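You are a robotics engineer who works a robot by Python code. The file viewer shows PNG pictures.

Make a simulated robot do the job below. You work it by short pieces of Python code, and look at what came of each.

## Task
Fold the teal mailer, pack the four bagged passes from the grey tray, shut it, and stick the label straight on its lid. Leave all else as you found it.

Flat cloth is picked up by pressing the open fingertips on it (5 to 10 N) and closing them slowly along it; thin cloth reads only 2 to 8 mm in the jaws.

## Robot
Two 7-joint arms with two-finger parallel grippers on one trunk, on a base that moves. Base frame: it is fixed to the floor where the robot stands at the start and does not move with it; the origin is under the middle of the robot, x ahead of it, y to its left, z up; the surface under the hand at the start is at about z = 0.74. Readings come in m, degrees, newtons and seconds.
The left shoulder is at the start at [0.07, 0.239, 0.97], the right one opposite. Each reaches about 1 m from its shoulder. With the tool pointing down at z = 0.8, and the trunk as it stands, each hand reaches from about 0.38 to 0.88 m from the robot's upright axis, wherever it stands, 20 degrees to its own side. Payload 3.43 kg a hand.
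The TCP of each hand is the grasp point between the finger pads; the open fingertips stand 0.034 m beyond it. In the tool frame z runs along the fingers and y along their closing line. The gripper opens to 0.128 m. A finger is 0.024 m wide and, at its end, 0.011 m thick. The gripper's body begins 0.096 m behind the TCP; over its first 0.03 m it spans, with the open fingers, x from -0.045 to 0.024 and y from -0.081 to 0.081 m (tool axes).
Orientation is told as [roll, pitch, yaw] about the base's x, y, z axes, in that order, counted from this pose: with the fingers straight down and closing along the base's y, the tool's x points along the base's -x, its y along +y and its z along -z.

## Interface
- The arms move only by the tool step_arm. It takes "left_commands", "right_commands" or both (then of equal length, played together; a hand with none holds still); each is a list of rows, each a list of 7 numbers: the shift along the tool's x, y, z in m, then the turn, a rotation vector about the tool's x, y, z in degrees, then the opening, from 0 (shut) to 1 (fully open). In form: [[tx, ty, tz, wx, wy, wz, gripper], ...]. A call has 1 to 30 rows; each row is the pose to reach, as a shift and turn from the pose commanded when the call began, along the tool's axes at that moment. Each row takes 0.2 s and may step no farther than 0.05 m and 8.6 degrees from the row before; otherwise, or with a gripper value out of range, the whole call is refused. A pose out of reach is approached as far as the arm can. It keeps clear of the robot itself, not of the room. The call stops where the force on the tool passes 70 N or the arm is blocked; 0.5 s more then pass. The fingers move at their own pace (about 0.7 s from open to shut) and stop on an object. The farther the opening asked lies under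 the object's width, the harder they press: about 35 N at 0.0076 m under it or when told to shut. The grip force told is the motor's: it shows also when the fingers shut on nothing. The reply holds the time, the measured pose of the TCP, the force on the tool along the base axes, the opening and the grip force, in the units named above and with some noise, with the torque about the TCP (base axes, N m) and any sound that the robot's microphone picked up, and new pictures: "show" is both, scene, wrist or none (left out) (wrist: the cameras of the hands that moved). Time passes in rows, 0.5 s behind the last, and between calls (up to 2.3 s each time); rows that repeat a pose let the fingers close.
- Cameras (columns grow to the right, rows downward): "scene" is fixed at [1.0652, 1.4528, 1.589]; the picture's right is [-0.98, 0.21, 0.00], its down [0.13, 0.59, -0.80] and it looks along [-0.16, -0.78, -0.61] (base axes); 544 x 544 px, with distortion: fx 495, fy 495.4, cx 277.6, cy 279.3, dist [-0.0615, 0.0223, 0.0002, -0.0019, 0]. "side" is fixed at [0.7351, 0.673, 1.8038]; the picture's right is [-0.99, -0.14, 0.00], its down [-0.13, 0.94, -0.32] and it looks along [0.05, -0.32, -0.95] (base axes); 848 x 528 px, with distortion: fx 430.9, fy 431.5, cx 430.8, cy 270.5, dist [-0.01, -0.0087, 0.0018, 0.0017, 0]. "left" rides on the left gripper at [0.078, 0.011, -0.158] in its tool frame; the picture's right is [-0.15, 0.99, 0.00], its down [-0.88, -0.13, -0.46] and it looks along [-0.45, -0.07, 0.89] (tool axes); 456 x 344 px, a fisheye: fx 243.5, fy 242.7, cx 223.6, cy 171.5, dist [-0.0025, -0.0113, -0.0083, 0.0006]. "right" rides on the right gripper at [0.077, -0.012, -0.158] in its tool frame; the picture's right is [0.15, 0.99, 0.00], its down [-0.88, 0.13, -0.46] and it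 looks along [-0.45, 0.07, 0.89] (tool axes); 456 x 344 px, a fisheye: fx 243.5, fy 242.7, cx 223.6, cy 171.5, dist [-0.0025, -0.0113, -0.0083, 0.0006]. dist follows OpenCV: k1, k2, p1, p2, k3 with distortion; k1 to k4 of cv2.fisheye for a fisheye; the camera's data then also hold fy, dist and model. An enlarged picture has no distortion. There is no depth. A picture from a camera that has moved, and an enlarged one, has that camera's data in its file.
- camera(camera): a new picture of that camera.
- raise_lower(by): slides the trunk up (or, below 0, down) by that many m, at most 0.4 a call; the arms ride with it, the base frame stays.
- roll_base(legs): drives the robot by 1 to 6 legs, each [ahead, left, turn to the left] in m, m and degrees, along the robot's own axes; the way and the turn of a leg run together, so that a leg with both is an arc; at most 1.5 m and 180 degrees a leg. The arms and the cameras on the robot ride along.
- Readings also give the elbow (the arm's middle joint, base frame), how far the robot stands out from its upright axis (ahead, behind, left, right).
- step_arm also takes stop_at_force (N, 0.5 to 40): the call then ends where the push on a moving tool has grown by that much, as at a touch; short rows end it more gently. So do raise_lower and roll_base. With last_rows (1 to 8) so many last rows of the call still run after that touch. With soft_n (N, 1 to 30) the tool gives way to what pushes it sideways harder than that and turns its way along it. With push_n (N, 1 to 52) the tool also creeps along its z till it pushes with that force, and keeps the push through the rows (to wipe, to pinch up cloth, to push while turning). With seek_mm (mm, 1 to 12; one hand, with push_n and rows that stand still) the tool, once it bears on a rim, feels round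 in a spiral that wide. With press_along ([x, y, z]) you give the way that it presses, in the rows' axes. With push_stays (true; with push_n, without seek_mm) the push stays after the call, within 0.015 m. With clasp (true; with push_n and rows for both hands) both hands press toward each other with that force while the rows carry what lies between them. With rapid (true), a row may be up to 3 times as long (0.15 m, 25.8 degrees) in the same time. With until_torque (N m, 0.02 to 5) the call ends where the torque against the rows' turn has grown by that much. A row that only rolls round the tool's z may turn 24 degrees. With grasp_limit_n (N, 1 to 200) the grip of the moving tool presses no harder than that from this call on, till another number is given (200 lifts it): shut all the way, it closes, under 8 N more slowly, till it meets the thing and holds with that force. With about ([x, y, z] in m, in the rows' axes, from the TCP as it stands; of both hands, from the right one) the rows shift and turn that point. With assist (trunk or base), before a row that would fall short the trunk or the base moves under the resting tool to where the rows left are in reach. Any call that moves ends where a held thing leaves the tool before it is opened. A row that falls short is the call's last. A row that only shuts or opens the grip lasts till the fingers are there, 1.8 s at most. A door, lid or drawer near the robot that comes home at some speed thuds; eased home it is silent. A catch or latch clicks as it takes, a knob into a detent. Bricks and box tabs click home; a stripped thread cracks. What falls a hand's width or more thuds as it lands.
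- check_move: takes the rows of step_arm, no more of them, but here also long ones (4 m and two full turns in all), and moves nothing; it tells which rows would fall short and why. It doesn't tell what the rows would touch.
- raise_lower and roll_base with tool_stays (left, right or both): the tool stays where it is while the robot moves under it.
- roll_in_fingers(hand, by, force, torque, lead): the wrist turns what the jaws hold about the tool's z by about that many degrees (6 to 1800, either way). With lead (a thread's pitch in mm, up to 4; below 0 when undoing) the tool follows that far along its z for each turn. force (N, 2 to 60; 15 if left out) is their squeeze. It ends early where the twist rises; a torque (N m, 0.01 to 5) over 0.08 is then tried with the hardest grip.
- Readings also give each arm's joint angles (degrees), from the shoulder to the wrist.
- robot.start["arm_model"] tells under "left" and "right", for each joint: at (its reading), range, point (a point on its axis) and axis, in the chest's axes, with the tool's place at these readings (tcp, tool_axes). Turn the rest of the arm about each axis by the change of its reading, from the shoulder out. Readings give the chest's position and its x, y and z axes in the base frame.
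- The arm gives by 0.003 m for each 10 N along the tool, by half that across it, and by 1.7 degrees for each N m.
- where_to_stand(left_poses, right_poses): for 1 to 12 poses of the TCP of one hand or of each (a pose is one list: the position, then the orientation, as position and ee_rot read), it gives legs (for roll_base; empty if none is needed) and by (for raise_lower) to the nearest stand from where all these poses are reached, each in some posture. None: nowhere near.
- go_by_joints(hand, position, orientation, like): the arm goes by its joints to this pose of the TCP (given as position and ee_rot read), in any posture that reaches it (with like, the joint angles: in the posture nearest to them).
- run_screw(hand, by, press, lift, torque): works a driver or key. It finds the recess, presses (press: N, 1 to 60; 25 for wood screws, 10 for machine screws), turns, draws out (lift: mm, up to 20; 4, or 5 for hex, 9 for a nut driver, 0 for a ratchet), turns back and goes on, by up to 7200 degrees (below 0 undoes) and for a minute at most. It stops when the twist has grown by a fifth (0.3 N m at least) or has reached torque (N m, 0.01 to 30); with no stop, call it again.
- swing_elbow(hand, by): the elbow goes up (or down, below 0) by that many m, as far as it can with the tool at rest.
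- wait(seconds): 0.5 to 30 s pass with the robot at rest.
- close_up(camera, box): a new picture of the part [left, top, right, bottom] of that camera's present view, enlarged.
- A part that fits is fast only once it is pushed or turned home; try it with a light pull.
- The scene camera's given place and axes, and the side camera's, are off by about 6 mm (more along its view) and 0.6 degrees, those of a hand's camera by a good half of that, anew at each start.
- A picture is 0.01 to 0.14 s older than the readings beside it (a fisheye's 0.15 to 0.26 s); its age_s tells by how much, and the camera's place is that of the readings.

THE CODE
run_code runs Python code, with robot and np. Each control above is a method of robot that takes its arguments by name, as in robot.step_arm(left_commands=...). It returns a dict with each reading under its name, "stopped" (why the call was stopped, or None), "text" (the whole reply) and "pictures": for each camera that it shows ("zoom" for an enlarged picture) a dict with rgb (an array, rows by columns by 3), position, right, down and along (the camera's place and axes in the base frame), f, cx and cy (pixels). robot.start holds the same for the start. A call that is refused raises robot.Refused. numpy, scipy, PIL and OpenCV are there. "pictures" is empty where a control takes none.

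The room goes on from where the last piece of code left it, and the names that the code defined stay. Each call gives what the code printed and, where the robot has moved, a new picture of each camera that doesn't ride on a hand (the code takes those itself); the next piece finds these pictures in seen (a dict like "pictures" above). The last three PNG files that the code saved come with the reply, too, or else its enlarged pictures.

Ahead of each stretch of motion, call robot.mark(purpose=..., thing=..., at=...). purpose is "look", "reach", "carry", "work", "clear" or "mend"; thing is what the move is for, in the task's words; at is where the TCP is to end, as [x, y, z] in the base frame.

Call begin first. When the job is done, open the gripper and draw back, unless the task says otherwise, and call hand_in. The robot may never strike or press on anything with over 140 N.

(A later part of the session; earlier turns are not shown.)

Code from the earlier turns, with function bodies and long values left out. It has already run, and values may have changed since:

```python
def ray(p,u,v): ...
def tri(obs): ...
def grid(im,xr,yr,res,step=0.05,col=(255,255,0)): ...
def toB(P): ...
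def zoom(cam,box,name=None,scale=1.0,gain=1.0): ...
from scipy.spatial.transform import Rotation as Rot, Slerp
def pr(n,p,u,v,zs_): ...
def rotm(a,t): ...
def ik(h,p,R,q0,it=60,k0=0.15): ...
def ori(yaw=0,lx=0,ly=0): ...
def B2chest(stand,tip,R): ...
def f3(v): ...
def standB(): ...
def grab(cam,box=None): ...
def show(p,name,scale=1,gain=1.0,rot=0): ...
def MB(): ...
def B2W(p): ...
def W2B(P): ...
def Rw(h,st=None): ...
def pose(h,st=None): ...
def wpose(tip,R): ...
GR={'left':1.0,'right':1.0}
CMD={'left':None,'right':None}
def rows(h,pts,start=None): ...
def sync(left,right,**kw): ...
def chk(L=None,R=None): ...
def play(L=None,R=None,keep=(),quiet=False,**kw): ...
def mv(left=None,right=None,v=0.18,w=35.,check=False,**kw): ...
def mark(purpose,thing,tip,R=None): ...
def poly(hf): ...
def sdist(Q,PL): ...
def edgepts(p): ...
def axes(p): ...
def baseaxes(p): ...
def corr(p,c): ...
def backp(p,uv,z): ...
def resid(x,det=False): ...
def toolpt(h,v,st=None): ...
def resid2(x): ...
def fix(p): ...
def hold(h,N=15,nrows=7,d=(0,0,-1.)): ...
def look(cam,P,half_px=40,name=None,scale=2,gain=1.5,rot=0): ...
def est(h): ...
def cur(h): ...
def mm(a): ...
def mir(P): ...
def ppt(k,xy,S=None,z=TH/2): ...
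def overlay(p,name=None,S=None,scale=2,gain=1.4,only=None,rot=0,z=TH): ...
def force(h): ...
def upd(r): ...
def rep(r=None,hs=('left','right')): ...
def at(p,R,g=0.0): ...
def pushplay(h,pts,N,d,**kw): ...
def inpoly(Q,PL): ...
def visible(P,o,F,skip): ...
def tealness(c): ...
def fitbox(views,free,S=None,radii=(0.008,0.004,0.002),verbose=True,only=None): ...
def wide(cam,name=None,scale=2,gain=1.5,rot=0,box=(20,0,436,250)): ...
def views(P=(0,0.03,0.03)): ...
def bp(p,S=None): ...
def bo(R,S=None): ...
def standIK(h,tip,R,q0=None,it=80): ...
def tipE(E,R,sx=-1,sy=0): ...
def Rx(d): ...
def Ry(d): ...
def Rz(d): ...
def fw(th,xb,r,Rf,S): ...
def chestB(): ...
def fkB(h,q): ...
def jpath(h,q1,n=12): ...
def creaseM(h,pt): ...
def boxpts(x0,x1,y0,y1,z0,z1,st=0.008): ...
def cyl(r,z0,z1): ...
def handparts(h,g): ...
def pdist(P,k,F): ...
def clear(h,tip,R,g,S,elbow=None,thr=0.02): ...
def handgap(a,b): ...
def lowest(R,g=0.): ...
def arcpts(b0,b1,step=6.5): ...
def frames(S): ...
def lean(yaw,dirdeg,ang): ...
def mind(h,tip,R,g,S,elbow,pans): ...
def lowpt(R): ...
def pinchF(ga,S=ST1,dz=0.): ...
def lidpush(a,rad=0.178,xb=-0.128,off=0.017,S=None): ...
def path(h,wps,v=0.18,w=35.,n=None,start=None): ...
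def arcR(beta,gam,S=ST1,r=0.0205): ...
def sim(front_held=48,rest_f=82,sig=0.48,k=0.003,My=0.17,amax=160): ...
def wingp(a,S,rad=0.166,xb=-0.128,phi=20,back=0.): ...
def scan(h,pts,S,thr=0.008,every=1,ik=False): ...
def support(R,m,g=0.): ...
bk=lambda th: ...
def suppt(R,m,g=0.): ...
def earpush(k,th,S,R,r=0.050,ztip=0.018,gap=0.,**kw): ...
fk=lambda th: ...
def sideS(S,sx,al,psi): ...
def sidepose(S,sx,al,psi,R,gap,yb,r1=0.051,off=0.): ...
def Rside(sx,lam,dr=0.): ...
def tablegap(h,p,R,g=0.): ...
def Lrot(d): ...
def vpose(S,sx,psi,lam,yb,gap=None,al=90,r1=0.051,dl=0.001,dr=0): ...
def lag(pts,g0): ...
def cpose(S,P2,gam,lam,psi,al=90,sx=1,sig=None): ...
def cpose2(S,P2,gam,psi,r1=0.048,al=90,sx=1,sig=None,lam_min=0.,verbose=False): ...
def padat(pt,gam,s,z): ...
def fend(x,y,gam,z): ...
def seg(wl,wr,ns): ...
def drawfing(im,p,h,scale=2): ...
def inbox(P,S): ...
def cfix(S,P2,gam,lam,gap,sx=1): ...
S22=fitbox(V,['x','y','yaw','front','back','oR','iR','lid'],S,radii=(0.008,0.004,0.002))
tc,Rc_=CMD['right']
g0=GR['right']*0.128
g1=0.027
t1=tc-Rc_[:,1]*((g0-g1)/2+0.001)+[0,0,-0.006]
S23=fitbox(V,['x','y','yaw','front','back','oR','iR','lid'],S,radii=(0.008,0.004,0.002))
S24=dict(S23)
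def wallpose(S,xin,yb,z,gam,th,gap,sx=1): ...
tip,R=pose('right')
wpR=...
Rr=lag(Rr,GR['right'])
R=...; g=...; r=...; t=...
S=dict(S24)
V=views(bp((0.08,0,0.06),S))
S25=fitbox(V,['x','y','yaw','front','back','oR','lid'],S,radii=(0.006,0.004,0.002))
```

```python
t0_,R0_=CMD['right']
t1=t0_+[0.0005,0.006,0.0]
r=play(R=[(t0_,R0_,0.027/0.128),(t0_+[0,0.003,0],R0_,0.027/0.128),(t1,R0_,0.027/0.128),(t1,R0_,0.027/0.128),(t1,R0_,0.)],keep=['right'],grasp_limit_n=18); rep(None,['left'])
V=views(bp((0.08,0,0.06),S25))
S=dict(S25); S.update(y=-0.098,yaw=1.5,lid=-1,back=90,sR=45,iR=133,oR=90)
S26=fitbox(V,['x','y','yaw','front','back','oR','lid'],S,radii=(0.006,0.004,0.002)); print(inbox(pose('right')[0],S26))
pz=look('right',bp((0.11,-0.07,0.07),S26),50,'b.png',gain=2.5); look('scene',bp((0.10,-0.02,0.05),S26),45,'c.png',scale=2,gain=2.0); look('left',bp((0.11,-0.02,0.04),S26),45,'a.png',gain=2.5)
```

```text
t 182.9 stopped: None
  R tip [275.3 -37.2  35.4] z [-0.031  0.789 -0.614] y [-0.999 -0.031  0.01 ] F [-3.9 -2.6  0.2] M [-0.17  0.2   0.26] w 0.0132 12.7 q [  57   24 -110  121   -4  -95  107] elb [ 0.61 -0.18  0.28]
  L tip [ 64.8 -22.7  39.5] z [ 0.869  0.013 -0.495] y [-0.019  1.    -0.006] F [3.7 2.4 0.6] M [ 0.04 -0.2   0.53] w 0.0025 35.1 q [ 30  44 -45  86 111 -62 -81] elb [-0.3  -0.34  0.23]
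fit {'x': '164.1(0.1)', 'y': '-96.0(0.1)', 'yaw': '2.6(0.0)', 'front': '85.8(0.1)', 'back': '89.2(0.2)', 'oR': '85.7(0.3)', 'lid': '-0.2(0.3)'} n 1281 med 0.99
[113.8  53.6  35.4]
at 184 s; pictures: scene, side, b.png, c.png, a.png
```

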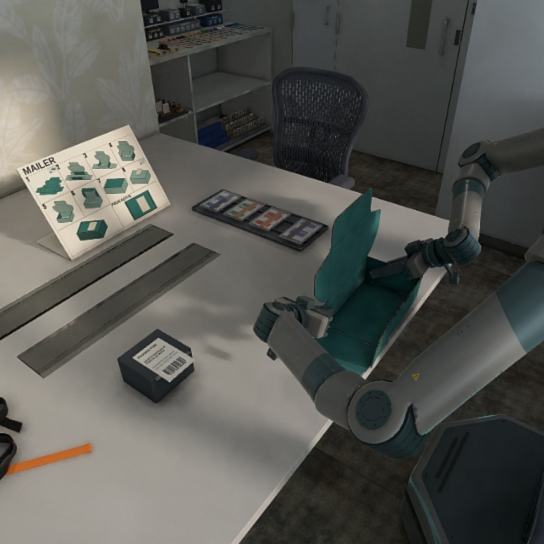

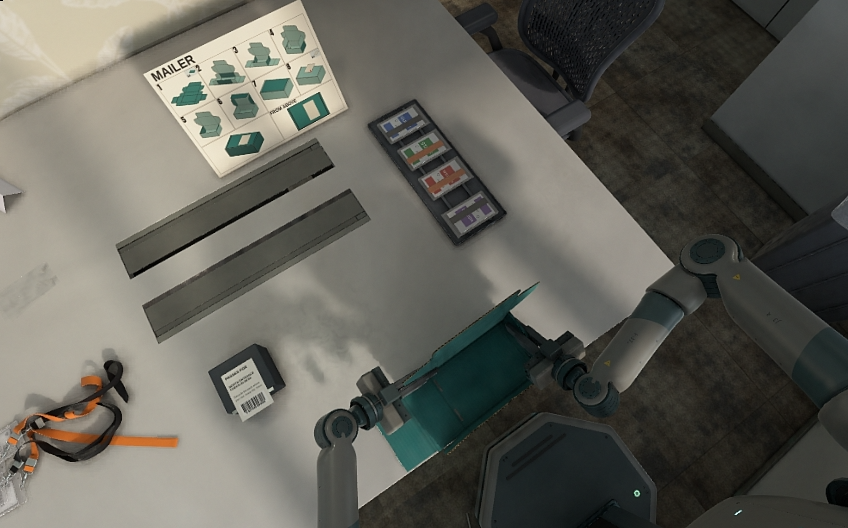

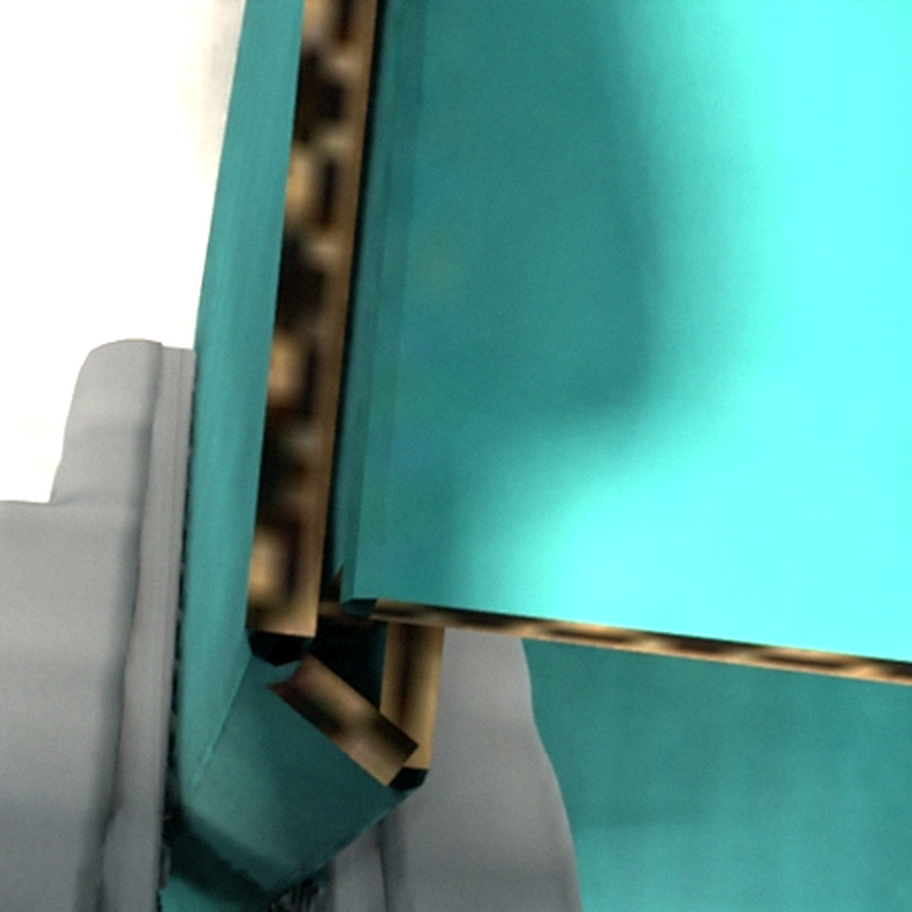

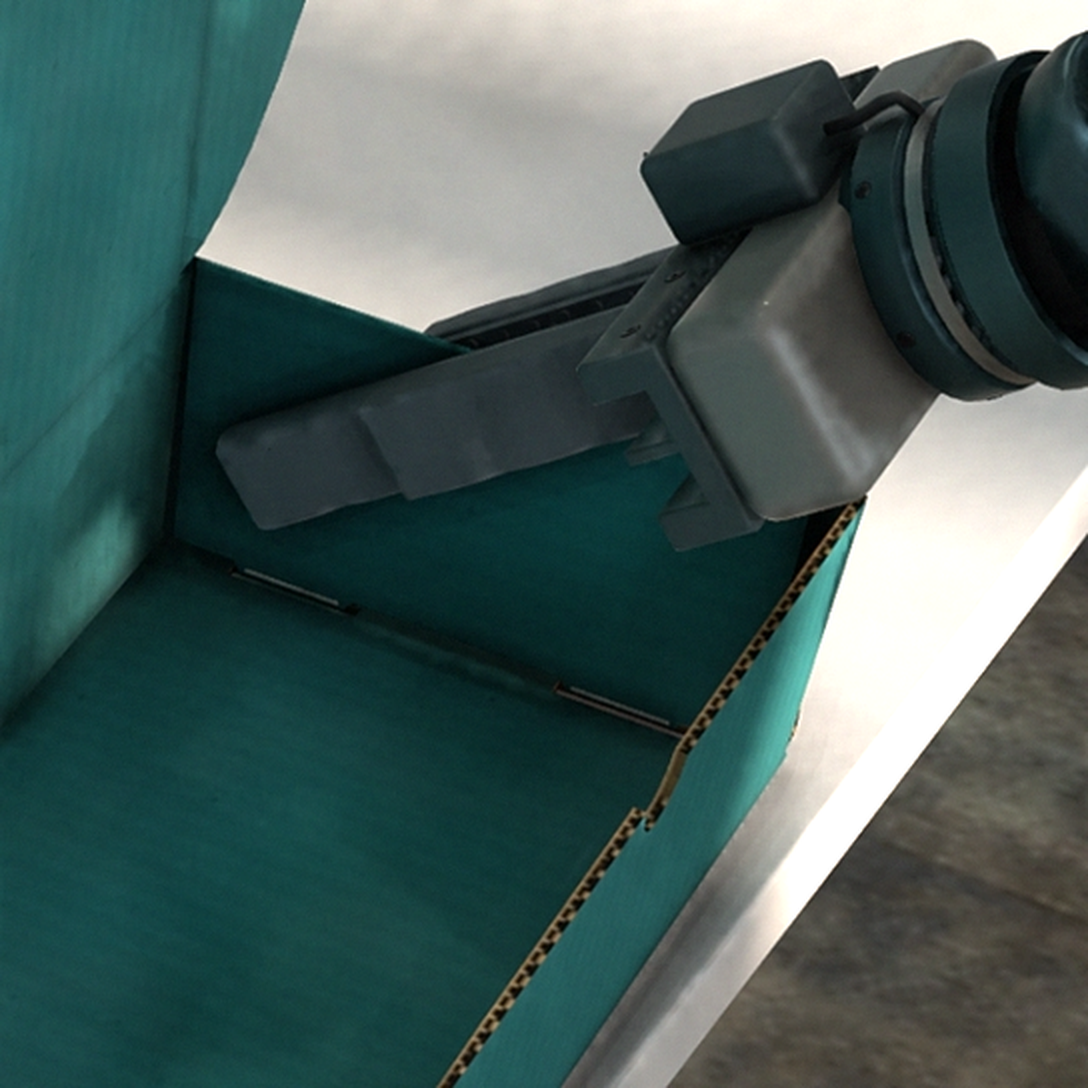

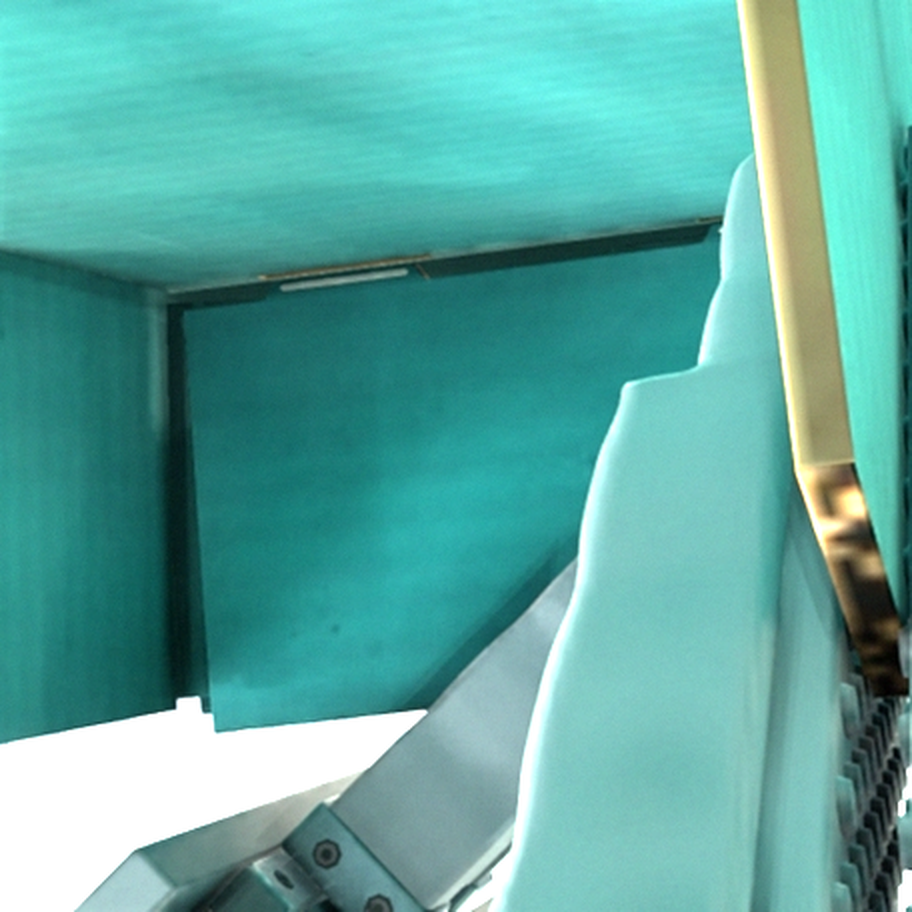

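```python
t0_,R0_=CMD['right']
Rr=[(t0_+[-0.001*min(1,i/3),0,-0.003*i],R0_,0.) for i in range(1,8)]
mark('work','tabs of the right side wall',Rr[-1][0],R0_)
r=play(R=Rr,keep=['right'],grasp_limit_n=14,stop_at_force=38); rep(None,['left'])
print(inbox(pose('right')[0],S26))
pz=look('right',bp((0.11,-0.07,0.07),S26),50,'b.png',gain=2.5); look('scene',bp((0.10,-0.02,0.05),S26),45,'c.png',scale=2,gain=2.0); look('left',bp((0.11,-0.02,0.04),S26),45,'a.png',gain=2.5)
```

```text
t 186.1 stopped: None
  R tip [275.4 -35.4  25.9] z [-0.031  0.799 -0.6  ] y [-0.999 -0.037  0.002] F [ 3.  -3.7 23.9] M [-0.1  -0.01  0.55] w 0.0089 22.1 q [  57   24 -111  119   -5  -94  108] elb [ 0.6  -0.18  0.28]
  L tip [ 63.3 -24.2  40.1] z [ 0.865  0.014 -0.501] y [-0.018  1.    -0.004] F [ 1.3  5.5 -0.8] M [-0.08  0.    0.54] w 0.0025 34.4 q [ 30  44 -45  85 111 -62 -81] elb [-0.3  -0.34  0.24]
[113.9  55.4  25.9]
at 186 s; pictures: scene, side, b.png, c.png, a.png
```

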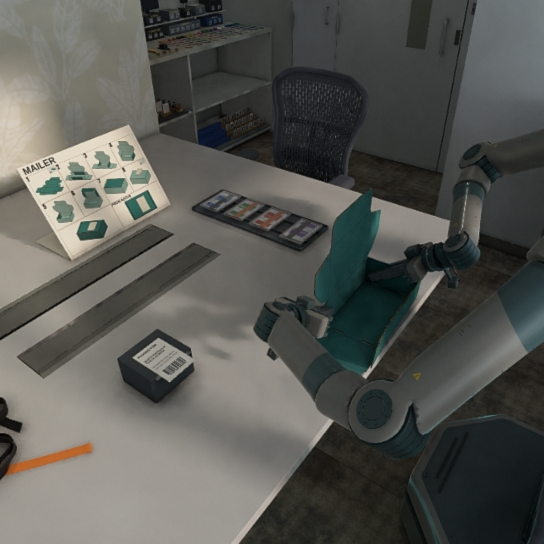

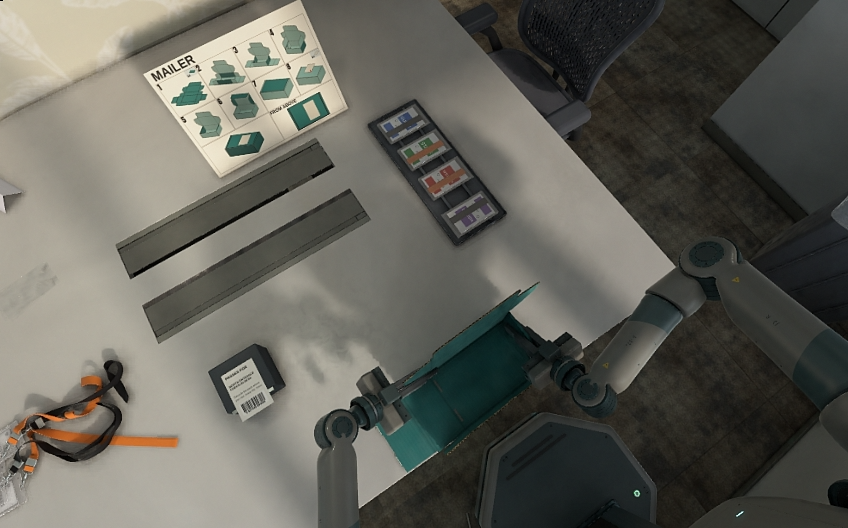

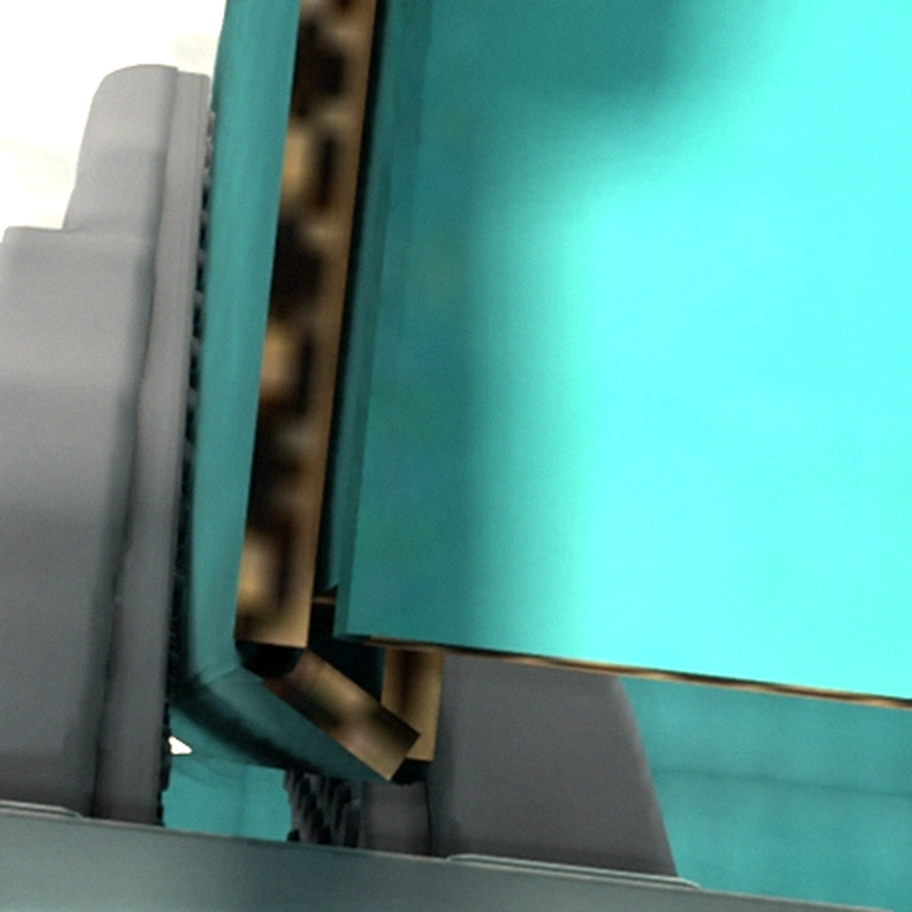

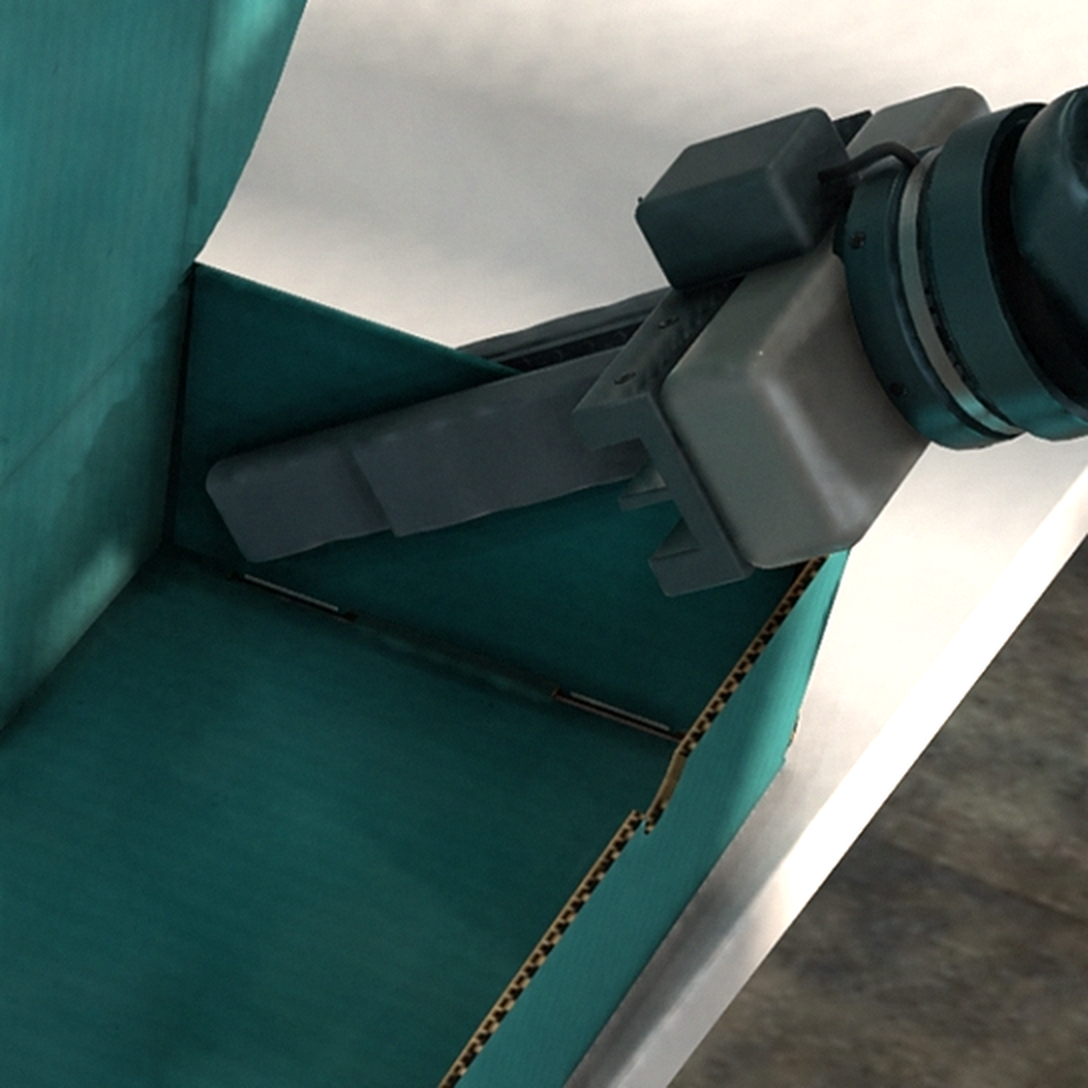

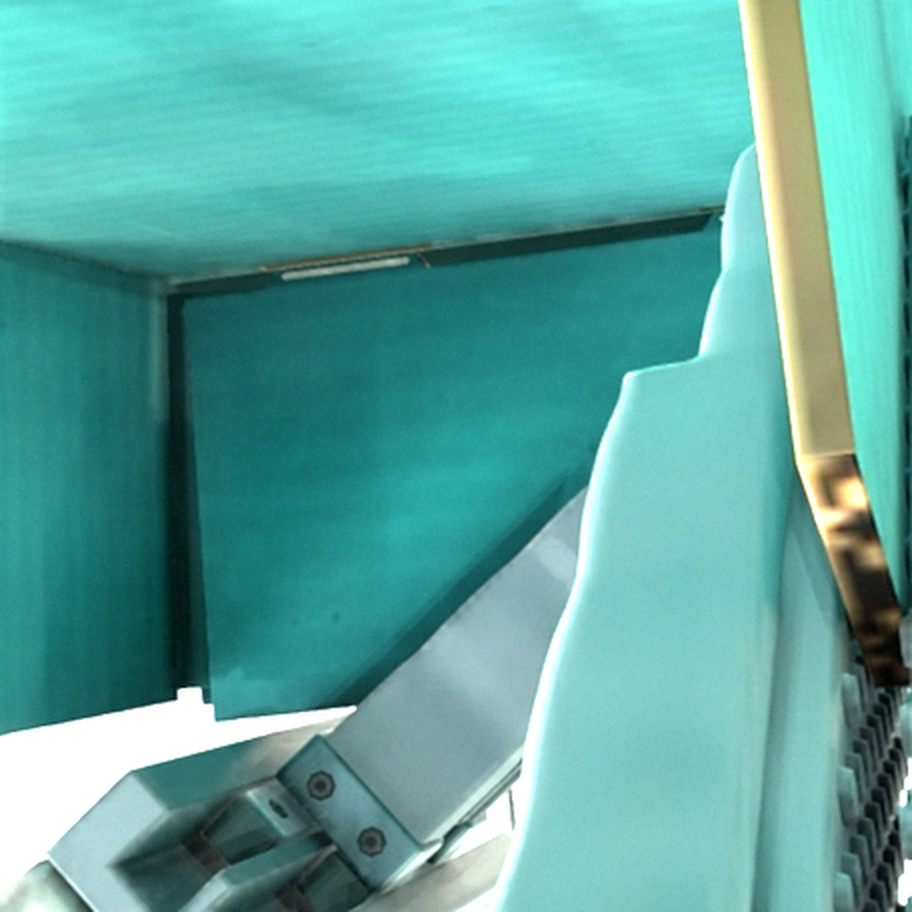

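```python
def onbox(p,u,v,S,ax,val,scale=2):
    R,t=frames(S)['base']; o=(W2B(p['position'])-t)@R; d=(W2B(p['position']+ray(p,(u+0.5)/scale-0.5,(v+0.5)/scale-0.5))-t)@R-o
    return ((o+d*(val-o[ax])/d[ax])*1000).round(1)
V=views(bp((0.08,0,0.06),S26)); S27=fitbox(V,['x','y','yaw','front','back','oR','lid'],S26,radii=(0.004,0.002))
print('cam',inbox(W2B(pz['position']),S27))
for n_,uv,y_ in [('outer out',(237,640),-0.0773),('outer in',(307,647),-0.0773),('strip a',(263,683),-0.0736),('strip b',(302,652),-0.0736),('strip c',(391,779),-0.0736),('strip d',(420,737),-0.0736),('inner out',(435,760),-0.0736),('inner in',(385,700),-0.0736),('inner out2',(441,660),-0.0736),('front top',(600,660),-0.082)]:
    print(n_,onbox(pz,*uv,S27,1,y_))
tip,R=pose('right'); print('palm edge',inbox(tip+R@np.array([0.024,0,-0.130]),S27))
look('scene',bp((0.112,-0.065,0.085),S27),18,'c.png',scale=2,gain=2.0); look('left',bp((0.11,-0.045,0.003),S27),16,'a.png',gain=3);look('scene',bp((0.112,0.04,0.003),S27),14,'b.png',scale=2,gain=3.0)
```

```text
fit {'x': '162.7(0.1)', 'y': '-96.4(0.1)', 'yaw': '2.3(0.0)', 'front': '85.9(0.1)', 'back': '89.3(0.2)', 'oR': '86.5(0.3)', 'lid': '-0.1(0.3)'} n 1208 med 1.02
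cam [ 124.2 -152.2   83.1]
outer out [[1002.6 -161.4 -981.8]
 [ 199.1  -77.3  158. ]]
outer in [[ 692.  -161.4 -972.7]
 [ 199.1  -77.3  158. ]]
strip a [[  867.5  -161.9 -1556.4]
 [  202.8   -73.6   161.7]]
strip b [[  733.5  -161.9 -1075.9]
 [  202.8   -73.6   161.7]]
strip c [[   524.9   -161.9 -27531.5]
 [   202.8    -73.6    161.7]]
strip d [[  494.8  -161.9 -2732.2]
 [  202.8   -73.6   161.7]]
inner out [[  476.2  -161.9 -4785.8]
 [  202.8   -73.6   161.7]]
inner in [[  544.9  -161.9 -1615.5]
 [  202.8   -73.6   161.7]]
inner out2 [[  480.9  -162.  -1006.7]
 [  202.8   -73.6   161.7]]
front top [[ 342.3 -161.  -776.3]
 [ 194.4  -82.   153.3]]
palm edge [114.8 -62.   84.7]
at 186 s; pictures: c.png, a.png, b.png
```

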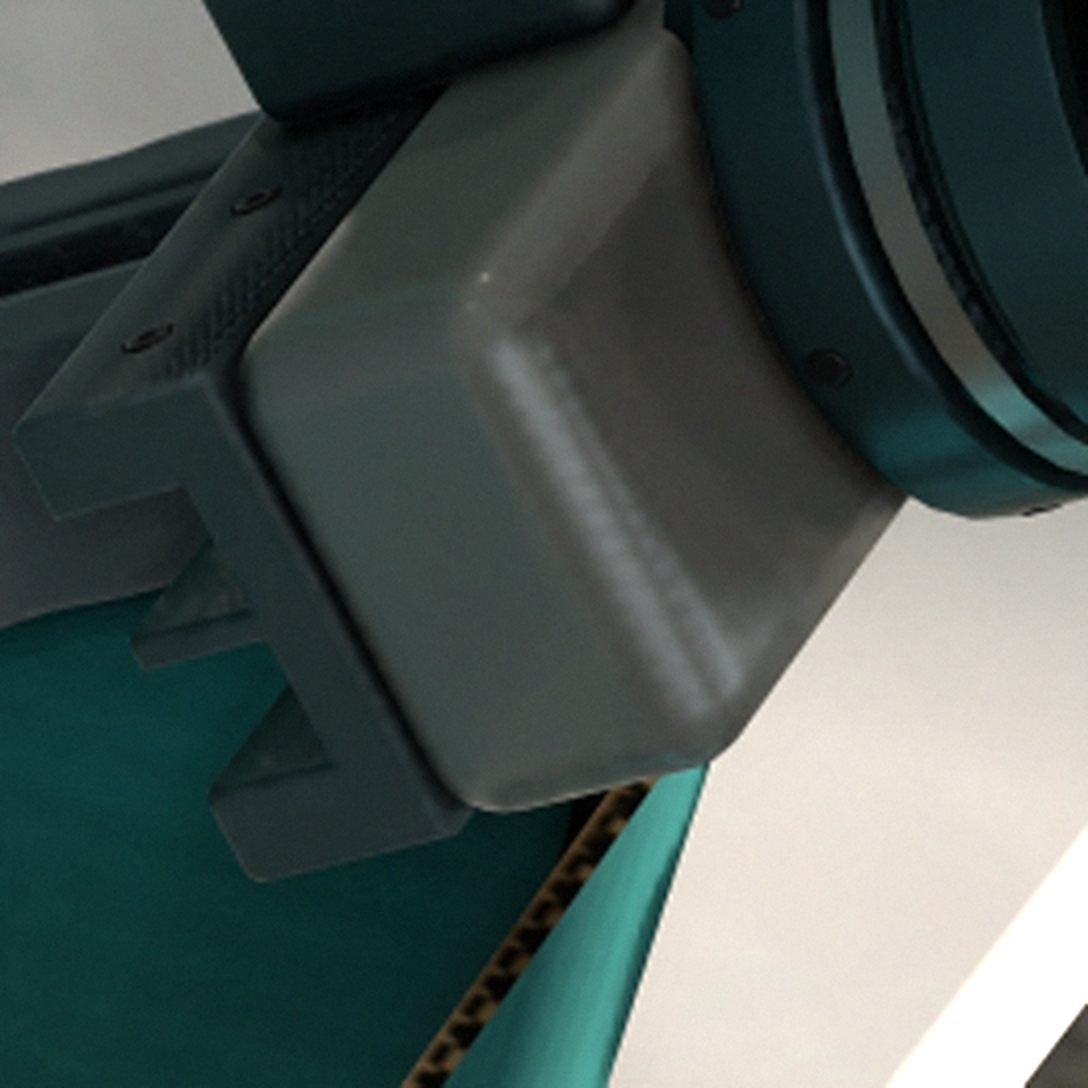

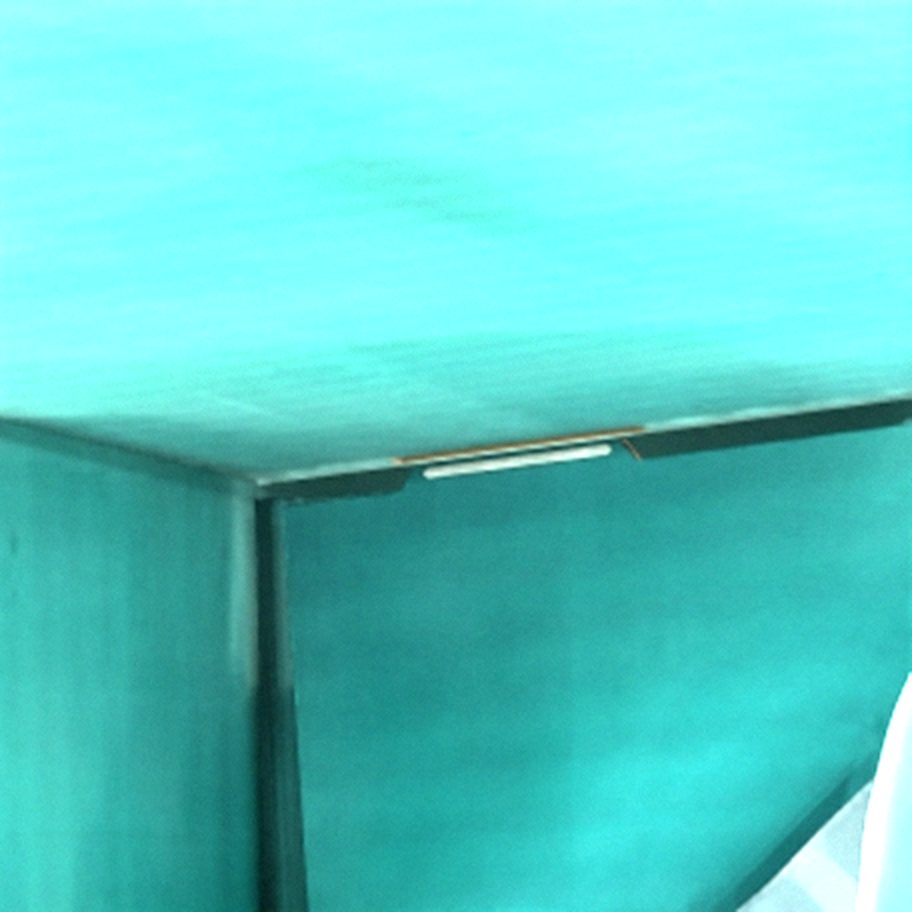

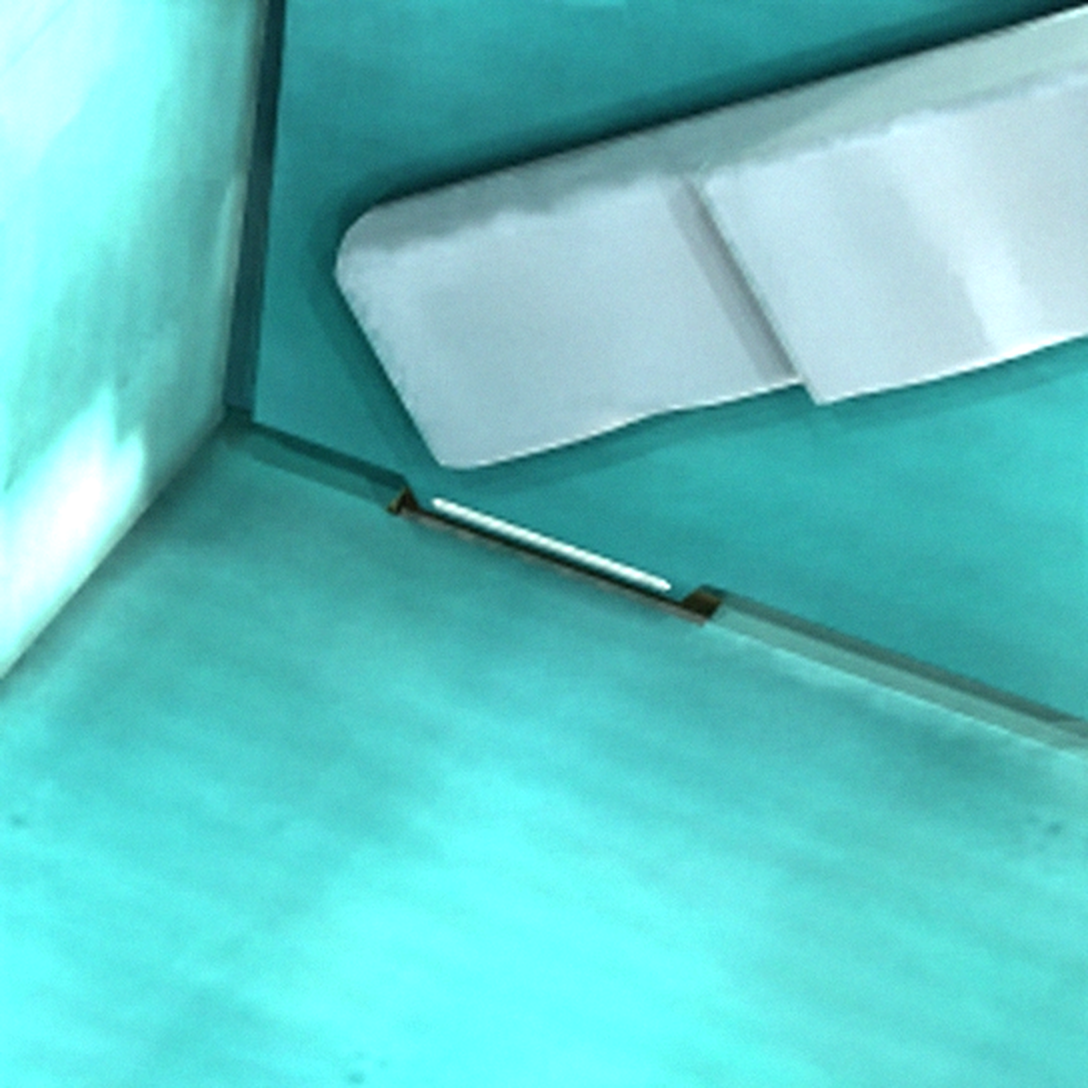

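```python
def onbox(p,u,v,S,ax,val,scale=2):
    R,t=frames(S)['base']; o_,d_=ray(p,(u+0.5)/scale-0.5,(v+0.5)/scale-0.5); o=(W2B(o_)-t)@R; d=(W2B(o_+d_)-t)@R-o
    return ((o+d*(val-o[ax])/d[ax])*1000).round(1)
for n_,uv,y_ in [('outer out',(237,640),-0.0773),('outer in',(307,647),-0.0773),('strip a',(263,683),-0.0736),('strip b',(302,652),-0.0736),('strip c',(391,779),-0.0736),('strip d',(420,737),-0.0736),('inner out',(435,760),-0.0736),('inner in',(385,700),-0.0736),('inner out2',(441,660),-0.0736),('front top',(600,660),-0.082),('rail edge',(330,835),-0.062)]:
    print(n_,onbox(pz,*uv,S27,1,y_))
```

```text
outer out [119.7 -77.3  78.7]
outer in [117.2 -77.3  78.7]
strip a [118.3 -73.6  79.9]
strip b [117.  -73.6  78.6]
strip c [113.2 -73.6  82.9]
strip d [112.3 -73.6  81.2]
inner out [111.7 -73.6  82. ]
inner in [113.8 -73.6  80. ]
inner out2 [111.8 -73.6  78.3]
front top [107.8 -82.   78.2]
rail edge [113.9 -62.   85.4]
at 186 s; pictures: none, as the robot has not moved
```

```python
t0_,R0_=CMD['right']
Rr=[(t0_+[0,0,-0.002*i],R0_,0.) for i in range(1,9)]
r=play(R=Rr,keep=['right'],stop_at_force=26); rep(None,['left'])
print(inbox(pose('right')[0],S27))
pz=look('right',bp((0.11,-0.07,0.07),S27),50,'c.png',gain=2.5); look('left',bp((0.11,-0.045,0.003),S27),16,'a.png',gain=3);look('scene',bp((0.112,0.0,0.003),S27),24,'b.png',scale=2,gain=3.0)
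```

```text
t 188.2 stopped: None
  > heard: click, click
  R tip [275.8 -39.1  12.4] z [-0.031  0.759 -0.651] y [-0.999 -0.037  0.005] F [ 4.7 -5.  35.9] M [-2.13 -0.23  0.59] w 0.0097 14.0 q [  56   24 -110  118   -2  -92  107] elb [ 0.6  -0.19  0.28]
  L tip [ 64.6 -23.   41.6] z [ 0.867  0.018 -0.498] y [-0.021  1.    -0.002] F [-2.6  2.5  0.2] M [ 0.2  -0.09  0.47] w 0.0025 35.0 q [ 30  44 -45  85 111 -62 -82] elb [-0.3  -0.34  0.24]
[115.3  52.7  12.4]
at 189 s; pictures: scene, side, c.png, a.png, b.png
```

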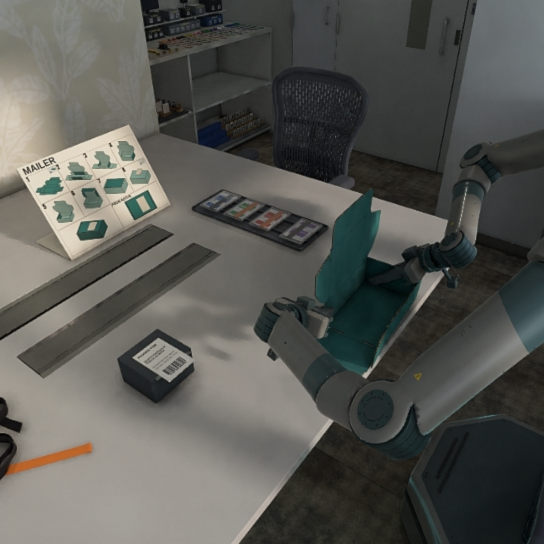

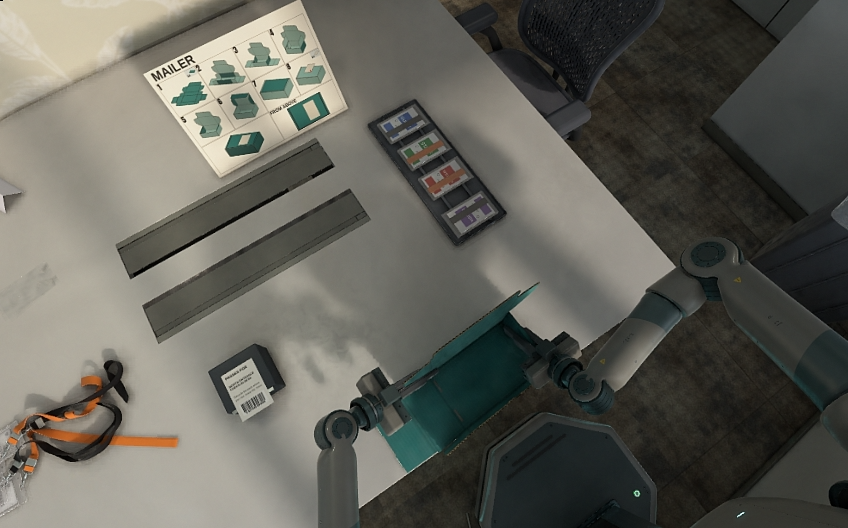

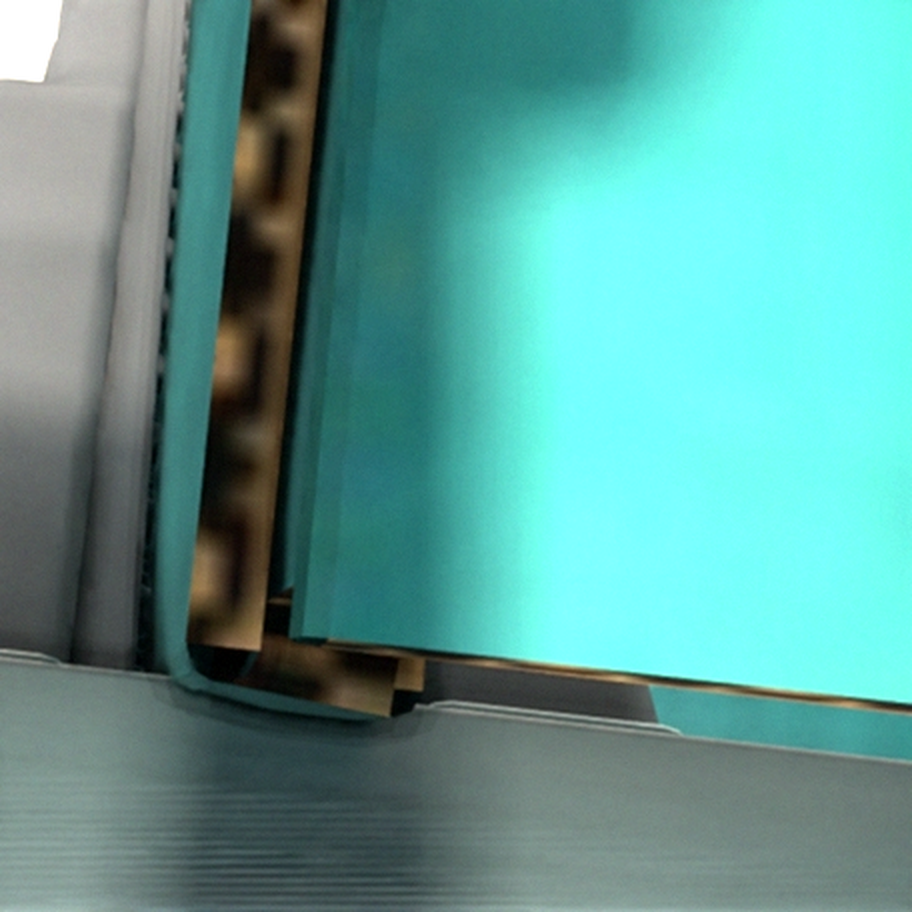

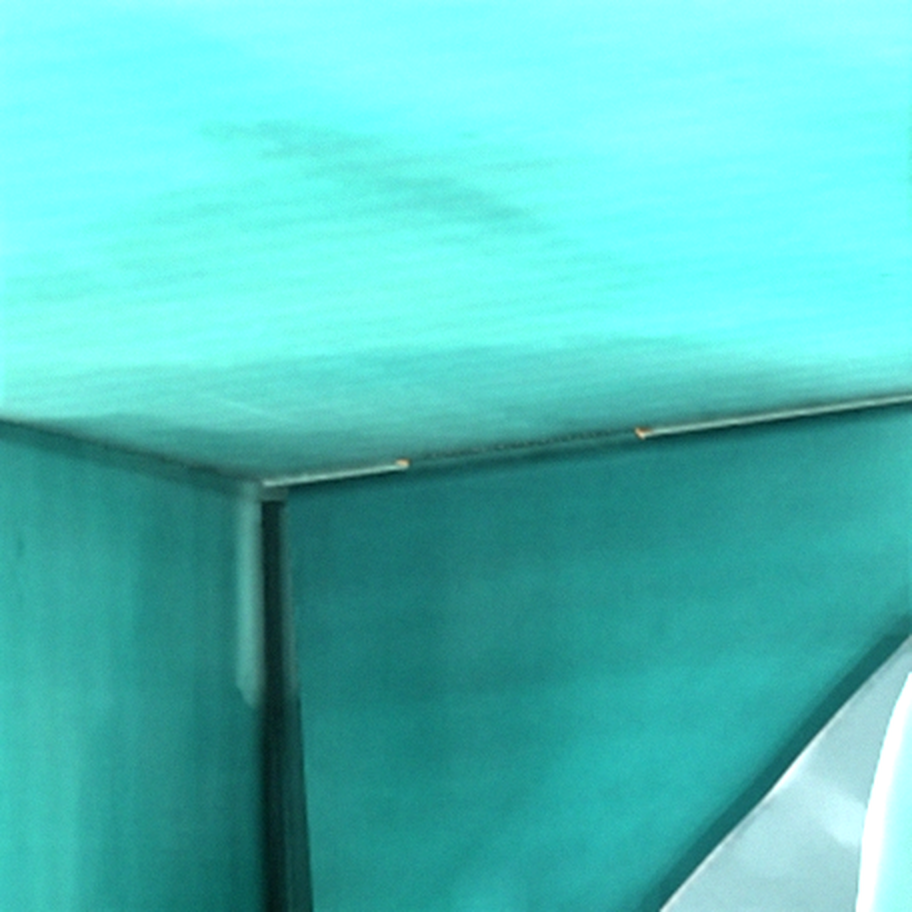

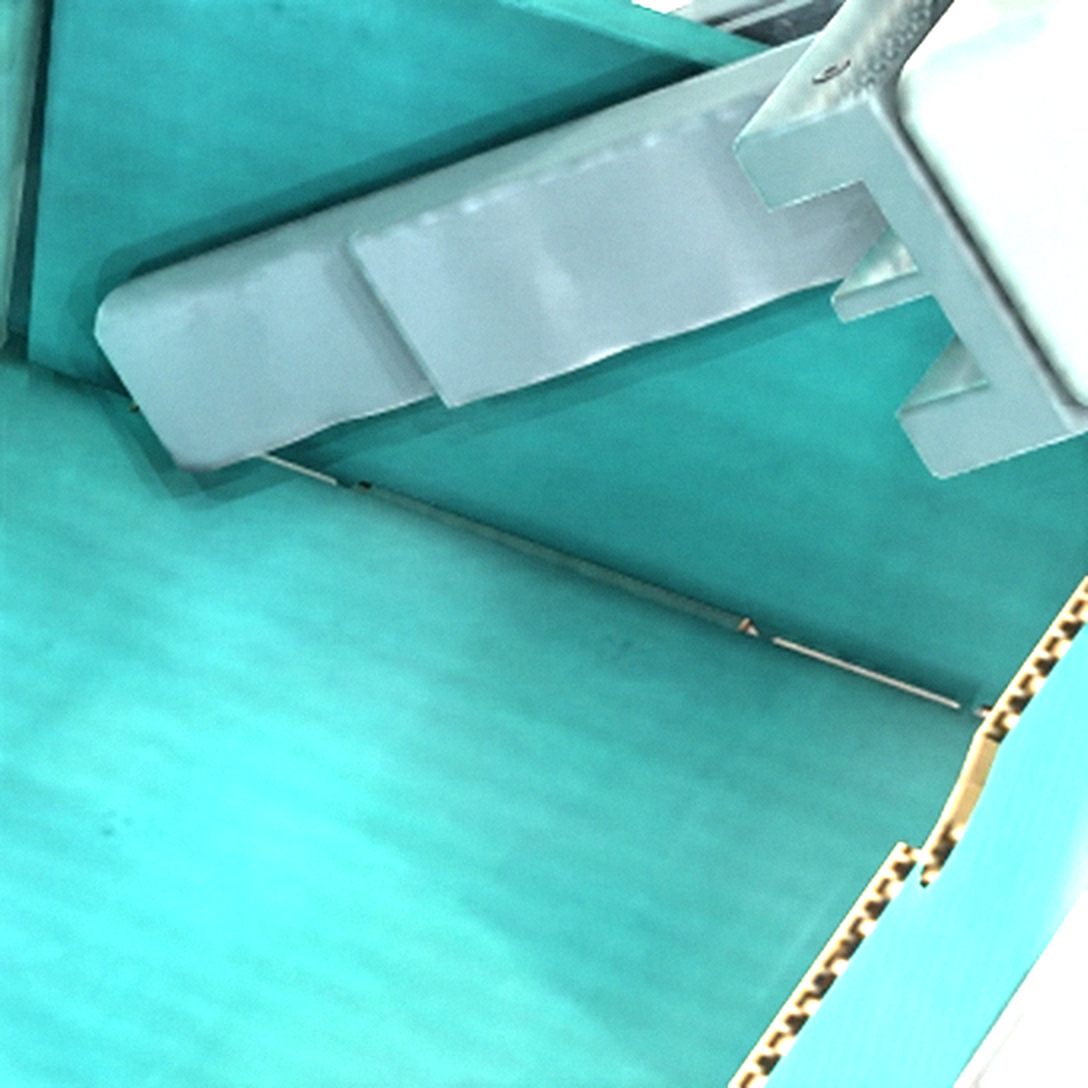

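```python
tm,Rm_=pose('right')
S28=dict(S27); S28.update(oR=90,sR=90,iR=90,ebR=90,efR=90,front=86,back=89,lid=0,ebL=0,efL=-5,x=0.1635,y=-0.097,yaw=2.3)
A0=frames(S28)['base'][0]; B0=bp((0,0,0),S28)
REL=Rside(-1,55,10)
pL,RL=pose('left')
pe=earpush('ebL',0,S28,REL,gap=0.022,ztip=0.021)
Rm=Slerp([0,1],Rot.from_matrix([RL,REL]))
w=[(pL,RL,0.2),(pL-0.06*RL[:,2],RL,0.22),(pL-0.122*RL[:,2],Rm(0.08).as_matrix(),0.15),(bp((-0.212,0.106,0.05),S28),Rm(0.8).as_matrix(),0.),(pe,REL,0.)]
Lp=path('left',w,v=0.16,w=41,start=(pL,RL)); scan('left',Lp,S28,thr=0.012,ik=True)
for th in (0,30,60,90,120,150,168):
    R=Rside(-1,55,np.interp(th,[0,90,168],[10,10,16])); p=earpush('ebL',th,S28,R,ztip=0.019,r=0.052); S=dict(S28); S['ebL']=th; print(th,inbox(p,S28),clear('left',p,R,0,S,None,0.015))
```

```text
0 [ 57. -23.  46.] 0.2 [ 28  41 -39  84 108 -67 -81] 0.0 [-0.29 -0.34  0.23] ['finger-back 10', 'finger-ebL 9']
1 [ 31. -24.  61.] 0.21 [ 26  42 -34  84 108 -71 -81] 0.0 [-0.29 -0.35  0.23] ['finger-ebL 10']
2 [  4. -24.  76.] 0.21 [ 26  44 -30  84 108 -74 -80] 0.0 [-0.3  -0.36  0.23] ['finger-ebL 10']
3 [-22. -25.  91.] 0.17 [ 25  46 -27  84 110 -77 -77] 0.0 [-0.31 -0.37  0.24] []
4 [-42. -24. 101.] 0.15 [ 25  47 -26  84 111 -78 -72] 0.0 [-0.32 -0.37  0.25] []
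5 [-43. -21.  95.] 0.13 [ 24  47 -25  83 110 -77 -65] 0.0 [-0.32 -0.37  0.24] []
6 [-44. -19.  89.] 0.11 [ 23  46 -25  83 110 -76 -58] 0.0 [-0.32 -0.37  0.24] []
7 [-45. -16.  83.] 0.09 [ 23  46 -24  82 109 -76 -51] 0.0 [-0.32 -0.38  0.24] []
8 [-47. -13.  77.] 0.08 [ 22  45 -24  82 108 -75 -43] 0.0 [-0.31 -0.38  0.23] []
9 [-48. -10.  71.] 0.06 [ 22  45 -23  82 107 -74 -36] 0.0 [-0.31 -0.38  0.23] []
10 [-49.  -7.  65.] 0.04 [ 22  45 -23  81 106 -74 -28] 0.0 [-0.31 -0.38  0.23] []
11 [-51.  -4.  59.] 0.03 [ 21  44 -23  81 105 -73 -20] 0.0 [-0.31 -0.38  0.23] []
12 [-52.  -1.  53.] 0.01 [ 21  44 -23  81 104 -73 -12] 0.0 [-0.31 -0.38  0.23] []
13 [-44.   2.  45.] 0.0 [ 21  43 -23  81 102 -71  -4] 0.0 [-0.3  -0.38  0.22] []
14 [-24.   5.  33.] 0.0 [ 22  42 -25  82 100 -69   5] 0.0 [-0.29 -0.37  0.21] []
15 [-4.  9. 21.] 0.0 [ 22  40 -27  82  97 -67  15] 0.0 [-0.28 -0.37  0.21] []
0 [-165.4   90.6   19. ] ['finger-ebL -1', 'finger-oL 7', 'finger-table 10']
30 [-167.2   63.    19. ] ['finger-ebL 0', 'finger-oL 7', 'finger-table 10']
60 [-149.6   42.9   19. ] ['finger-ebL 0', 'finger-oL 7', 'finger-table 10']
90 [-123.8   32.6   19. ] ['finger-base 12', 'finger-ebL 0', 'finger-oL 7', 'finger-table 10']
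120 [-93.2  18.1  19. ] ['finger-base 7', 'finger-ebL 0', 'finger-oL 15', 'finger-table 10']
150 [-72.7  35.9  19. ] ['finger-base 7', 'finger-ebL 0', 'finger-table 10']
168 [-65.6  50.8  19. ] ['finger-base 7', 'finger-back 11', 'finger-ebL 0', 'finger-table 10', 'body-wL 15']
at 189 s; pictures: none, as the robot has not moved
```

```python
tR=tm+[-0.0005,0.0,-0.0005]
mark('reach','back left ear of the teal mailer',pe,REL)
CMD['left']=None
t0_,R0_=CMD['right']; f_=Slerp([0,1],Rot.from_matrix([R0_,Rm_]))
r=play(R=[((t0_+tR)/2,f_(0.5).as_matrix(),0.),(tR,Rm_,0.)],keep=['right'],grasp_limit_n=24); rep(None,['left'])
Lp=path('left',[(None,None,0.2)]+w[1:],v=0.16,w=41)
r=play(L=Lp,keep=['left']); rep(None,['right'])
V=views(bp((-0.02,0,0.06),S28))
S29=fitbox(V,['x','y','yaw','front','back','lid','ebL','efL','wL','roll','beta'],S28,radii=(0.008,0.004,0.002))
overlay(V[0],'v0.png',S29,scale=1.3); overlay(V[1],'v1.png',S29); overlay(V[2],'v2.png',S29)
```

```text
t 189.6 stopped: None
  R tip [275.7 -39.   12.2] z [-0.032  0.757 -0.652] y [-0.999 -0.038  0.005] F [ 1.1 -2.4  0.3] M [-0.35 -0.04  0.06] w 0.009 20.0 q [  57   24 -110  119   -2  -92  107] elb [ 0.61 -0.18  0.28]
  L tip [ 63.7 -22.3  41.5] z [ 0.866  0.014 -0.5  ] y [-0.018  1.    -0.002] F [-2.4  3.   1. ] M [0.18 0.05 0.45] w 0.0025 35.4 q [ 30  44 -45  86 111 -62 -81] elb [-0.3  -0.34  0.24]
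t 194.1 stopped: None
  L tip [-2.3  7.7 20.1] z [ 0.802  0.163 -0.575] y [-0.563 -0.115 -0.818] F [-0.4  0.2  0. ] M [ 0.01 -0.05  0.01] w 0.0 25.9 q [ 35  51 -56  84 116 -50  10] elb [-0.34 -0.34  0.28]
  R tip [275.3 -39.4  12.7] z [-0.032  0.757 -0.652] y [-0.999 -0.038  0.005] F [ 1.2 -0.7  3.6] M [-0.5  -0.    0.09] w 0.009 20.3 q [  57   24 -110  119   -1  -92  107] elb [ 0.61 -0.18  0.28]
fit {'x': '162.3(0.1)', 'y': '-95.3(0.1)', 'yaw': '2.3(0.0)', 'front': '84.7(0.1)', 'back': '90.0(0.2)', 'lid': '-0.3(0.3)', 'ebL': '-155.8(29.8)', 'efL': '-5.7(0.3)', 'wL': '1.3(0.3)', 'roll': '0.8(0.1)', 'beta': '0.2(0.0)'} n 1422 med 1.07
at 194 s; pictures: scene, side, v0.png, v1.png, v2.png
```

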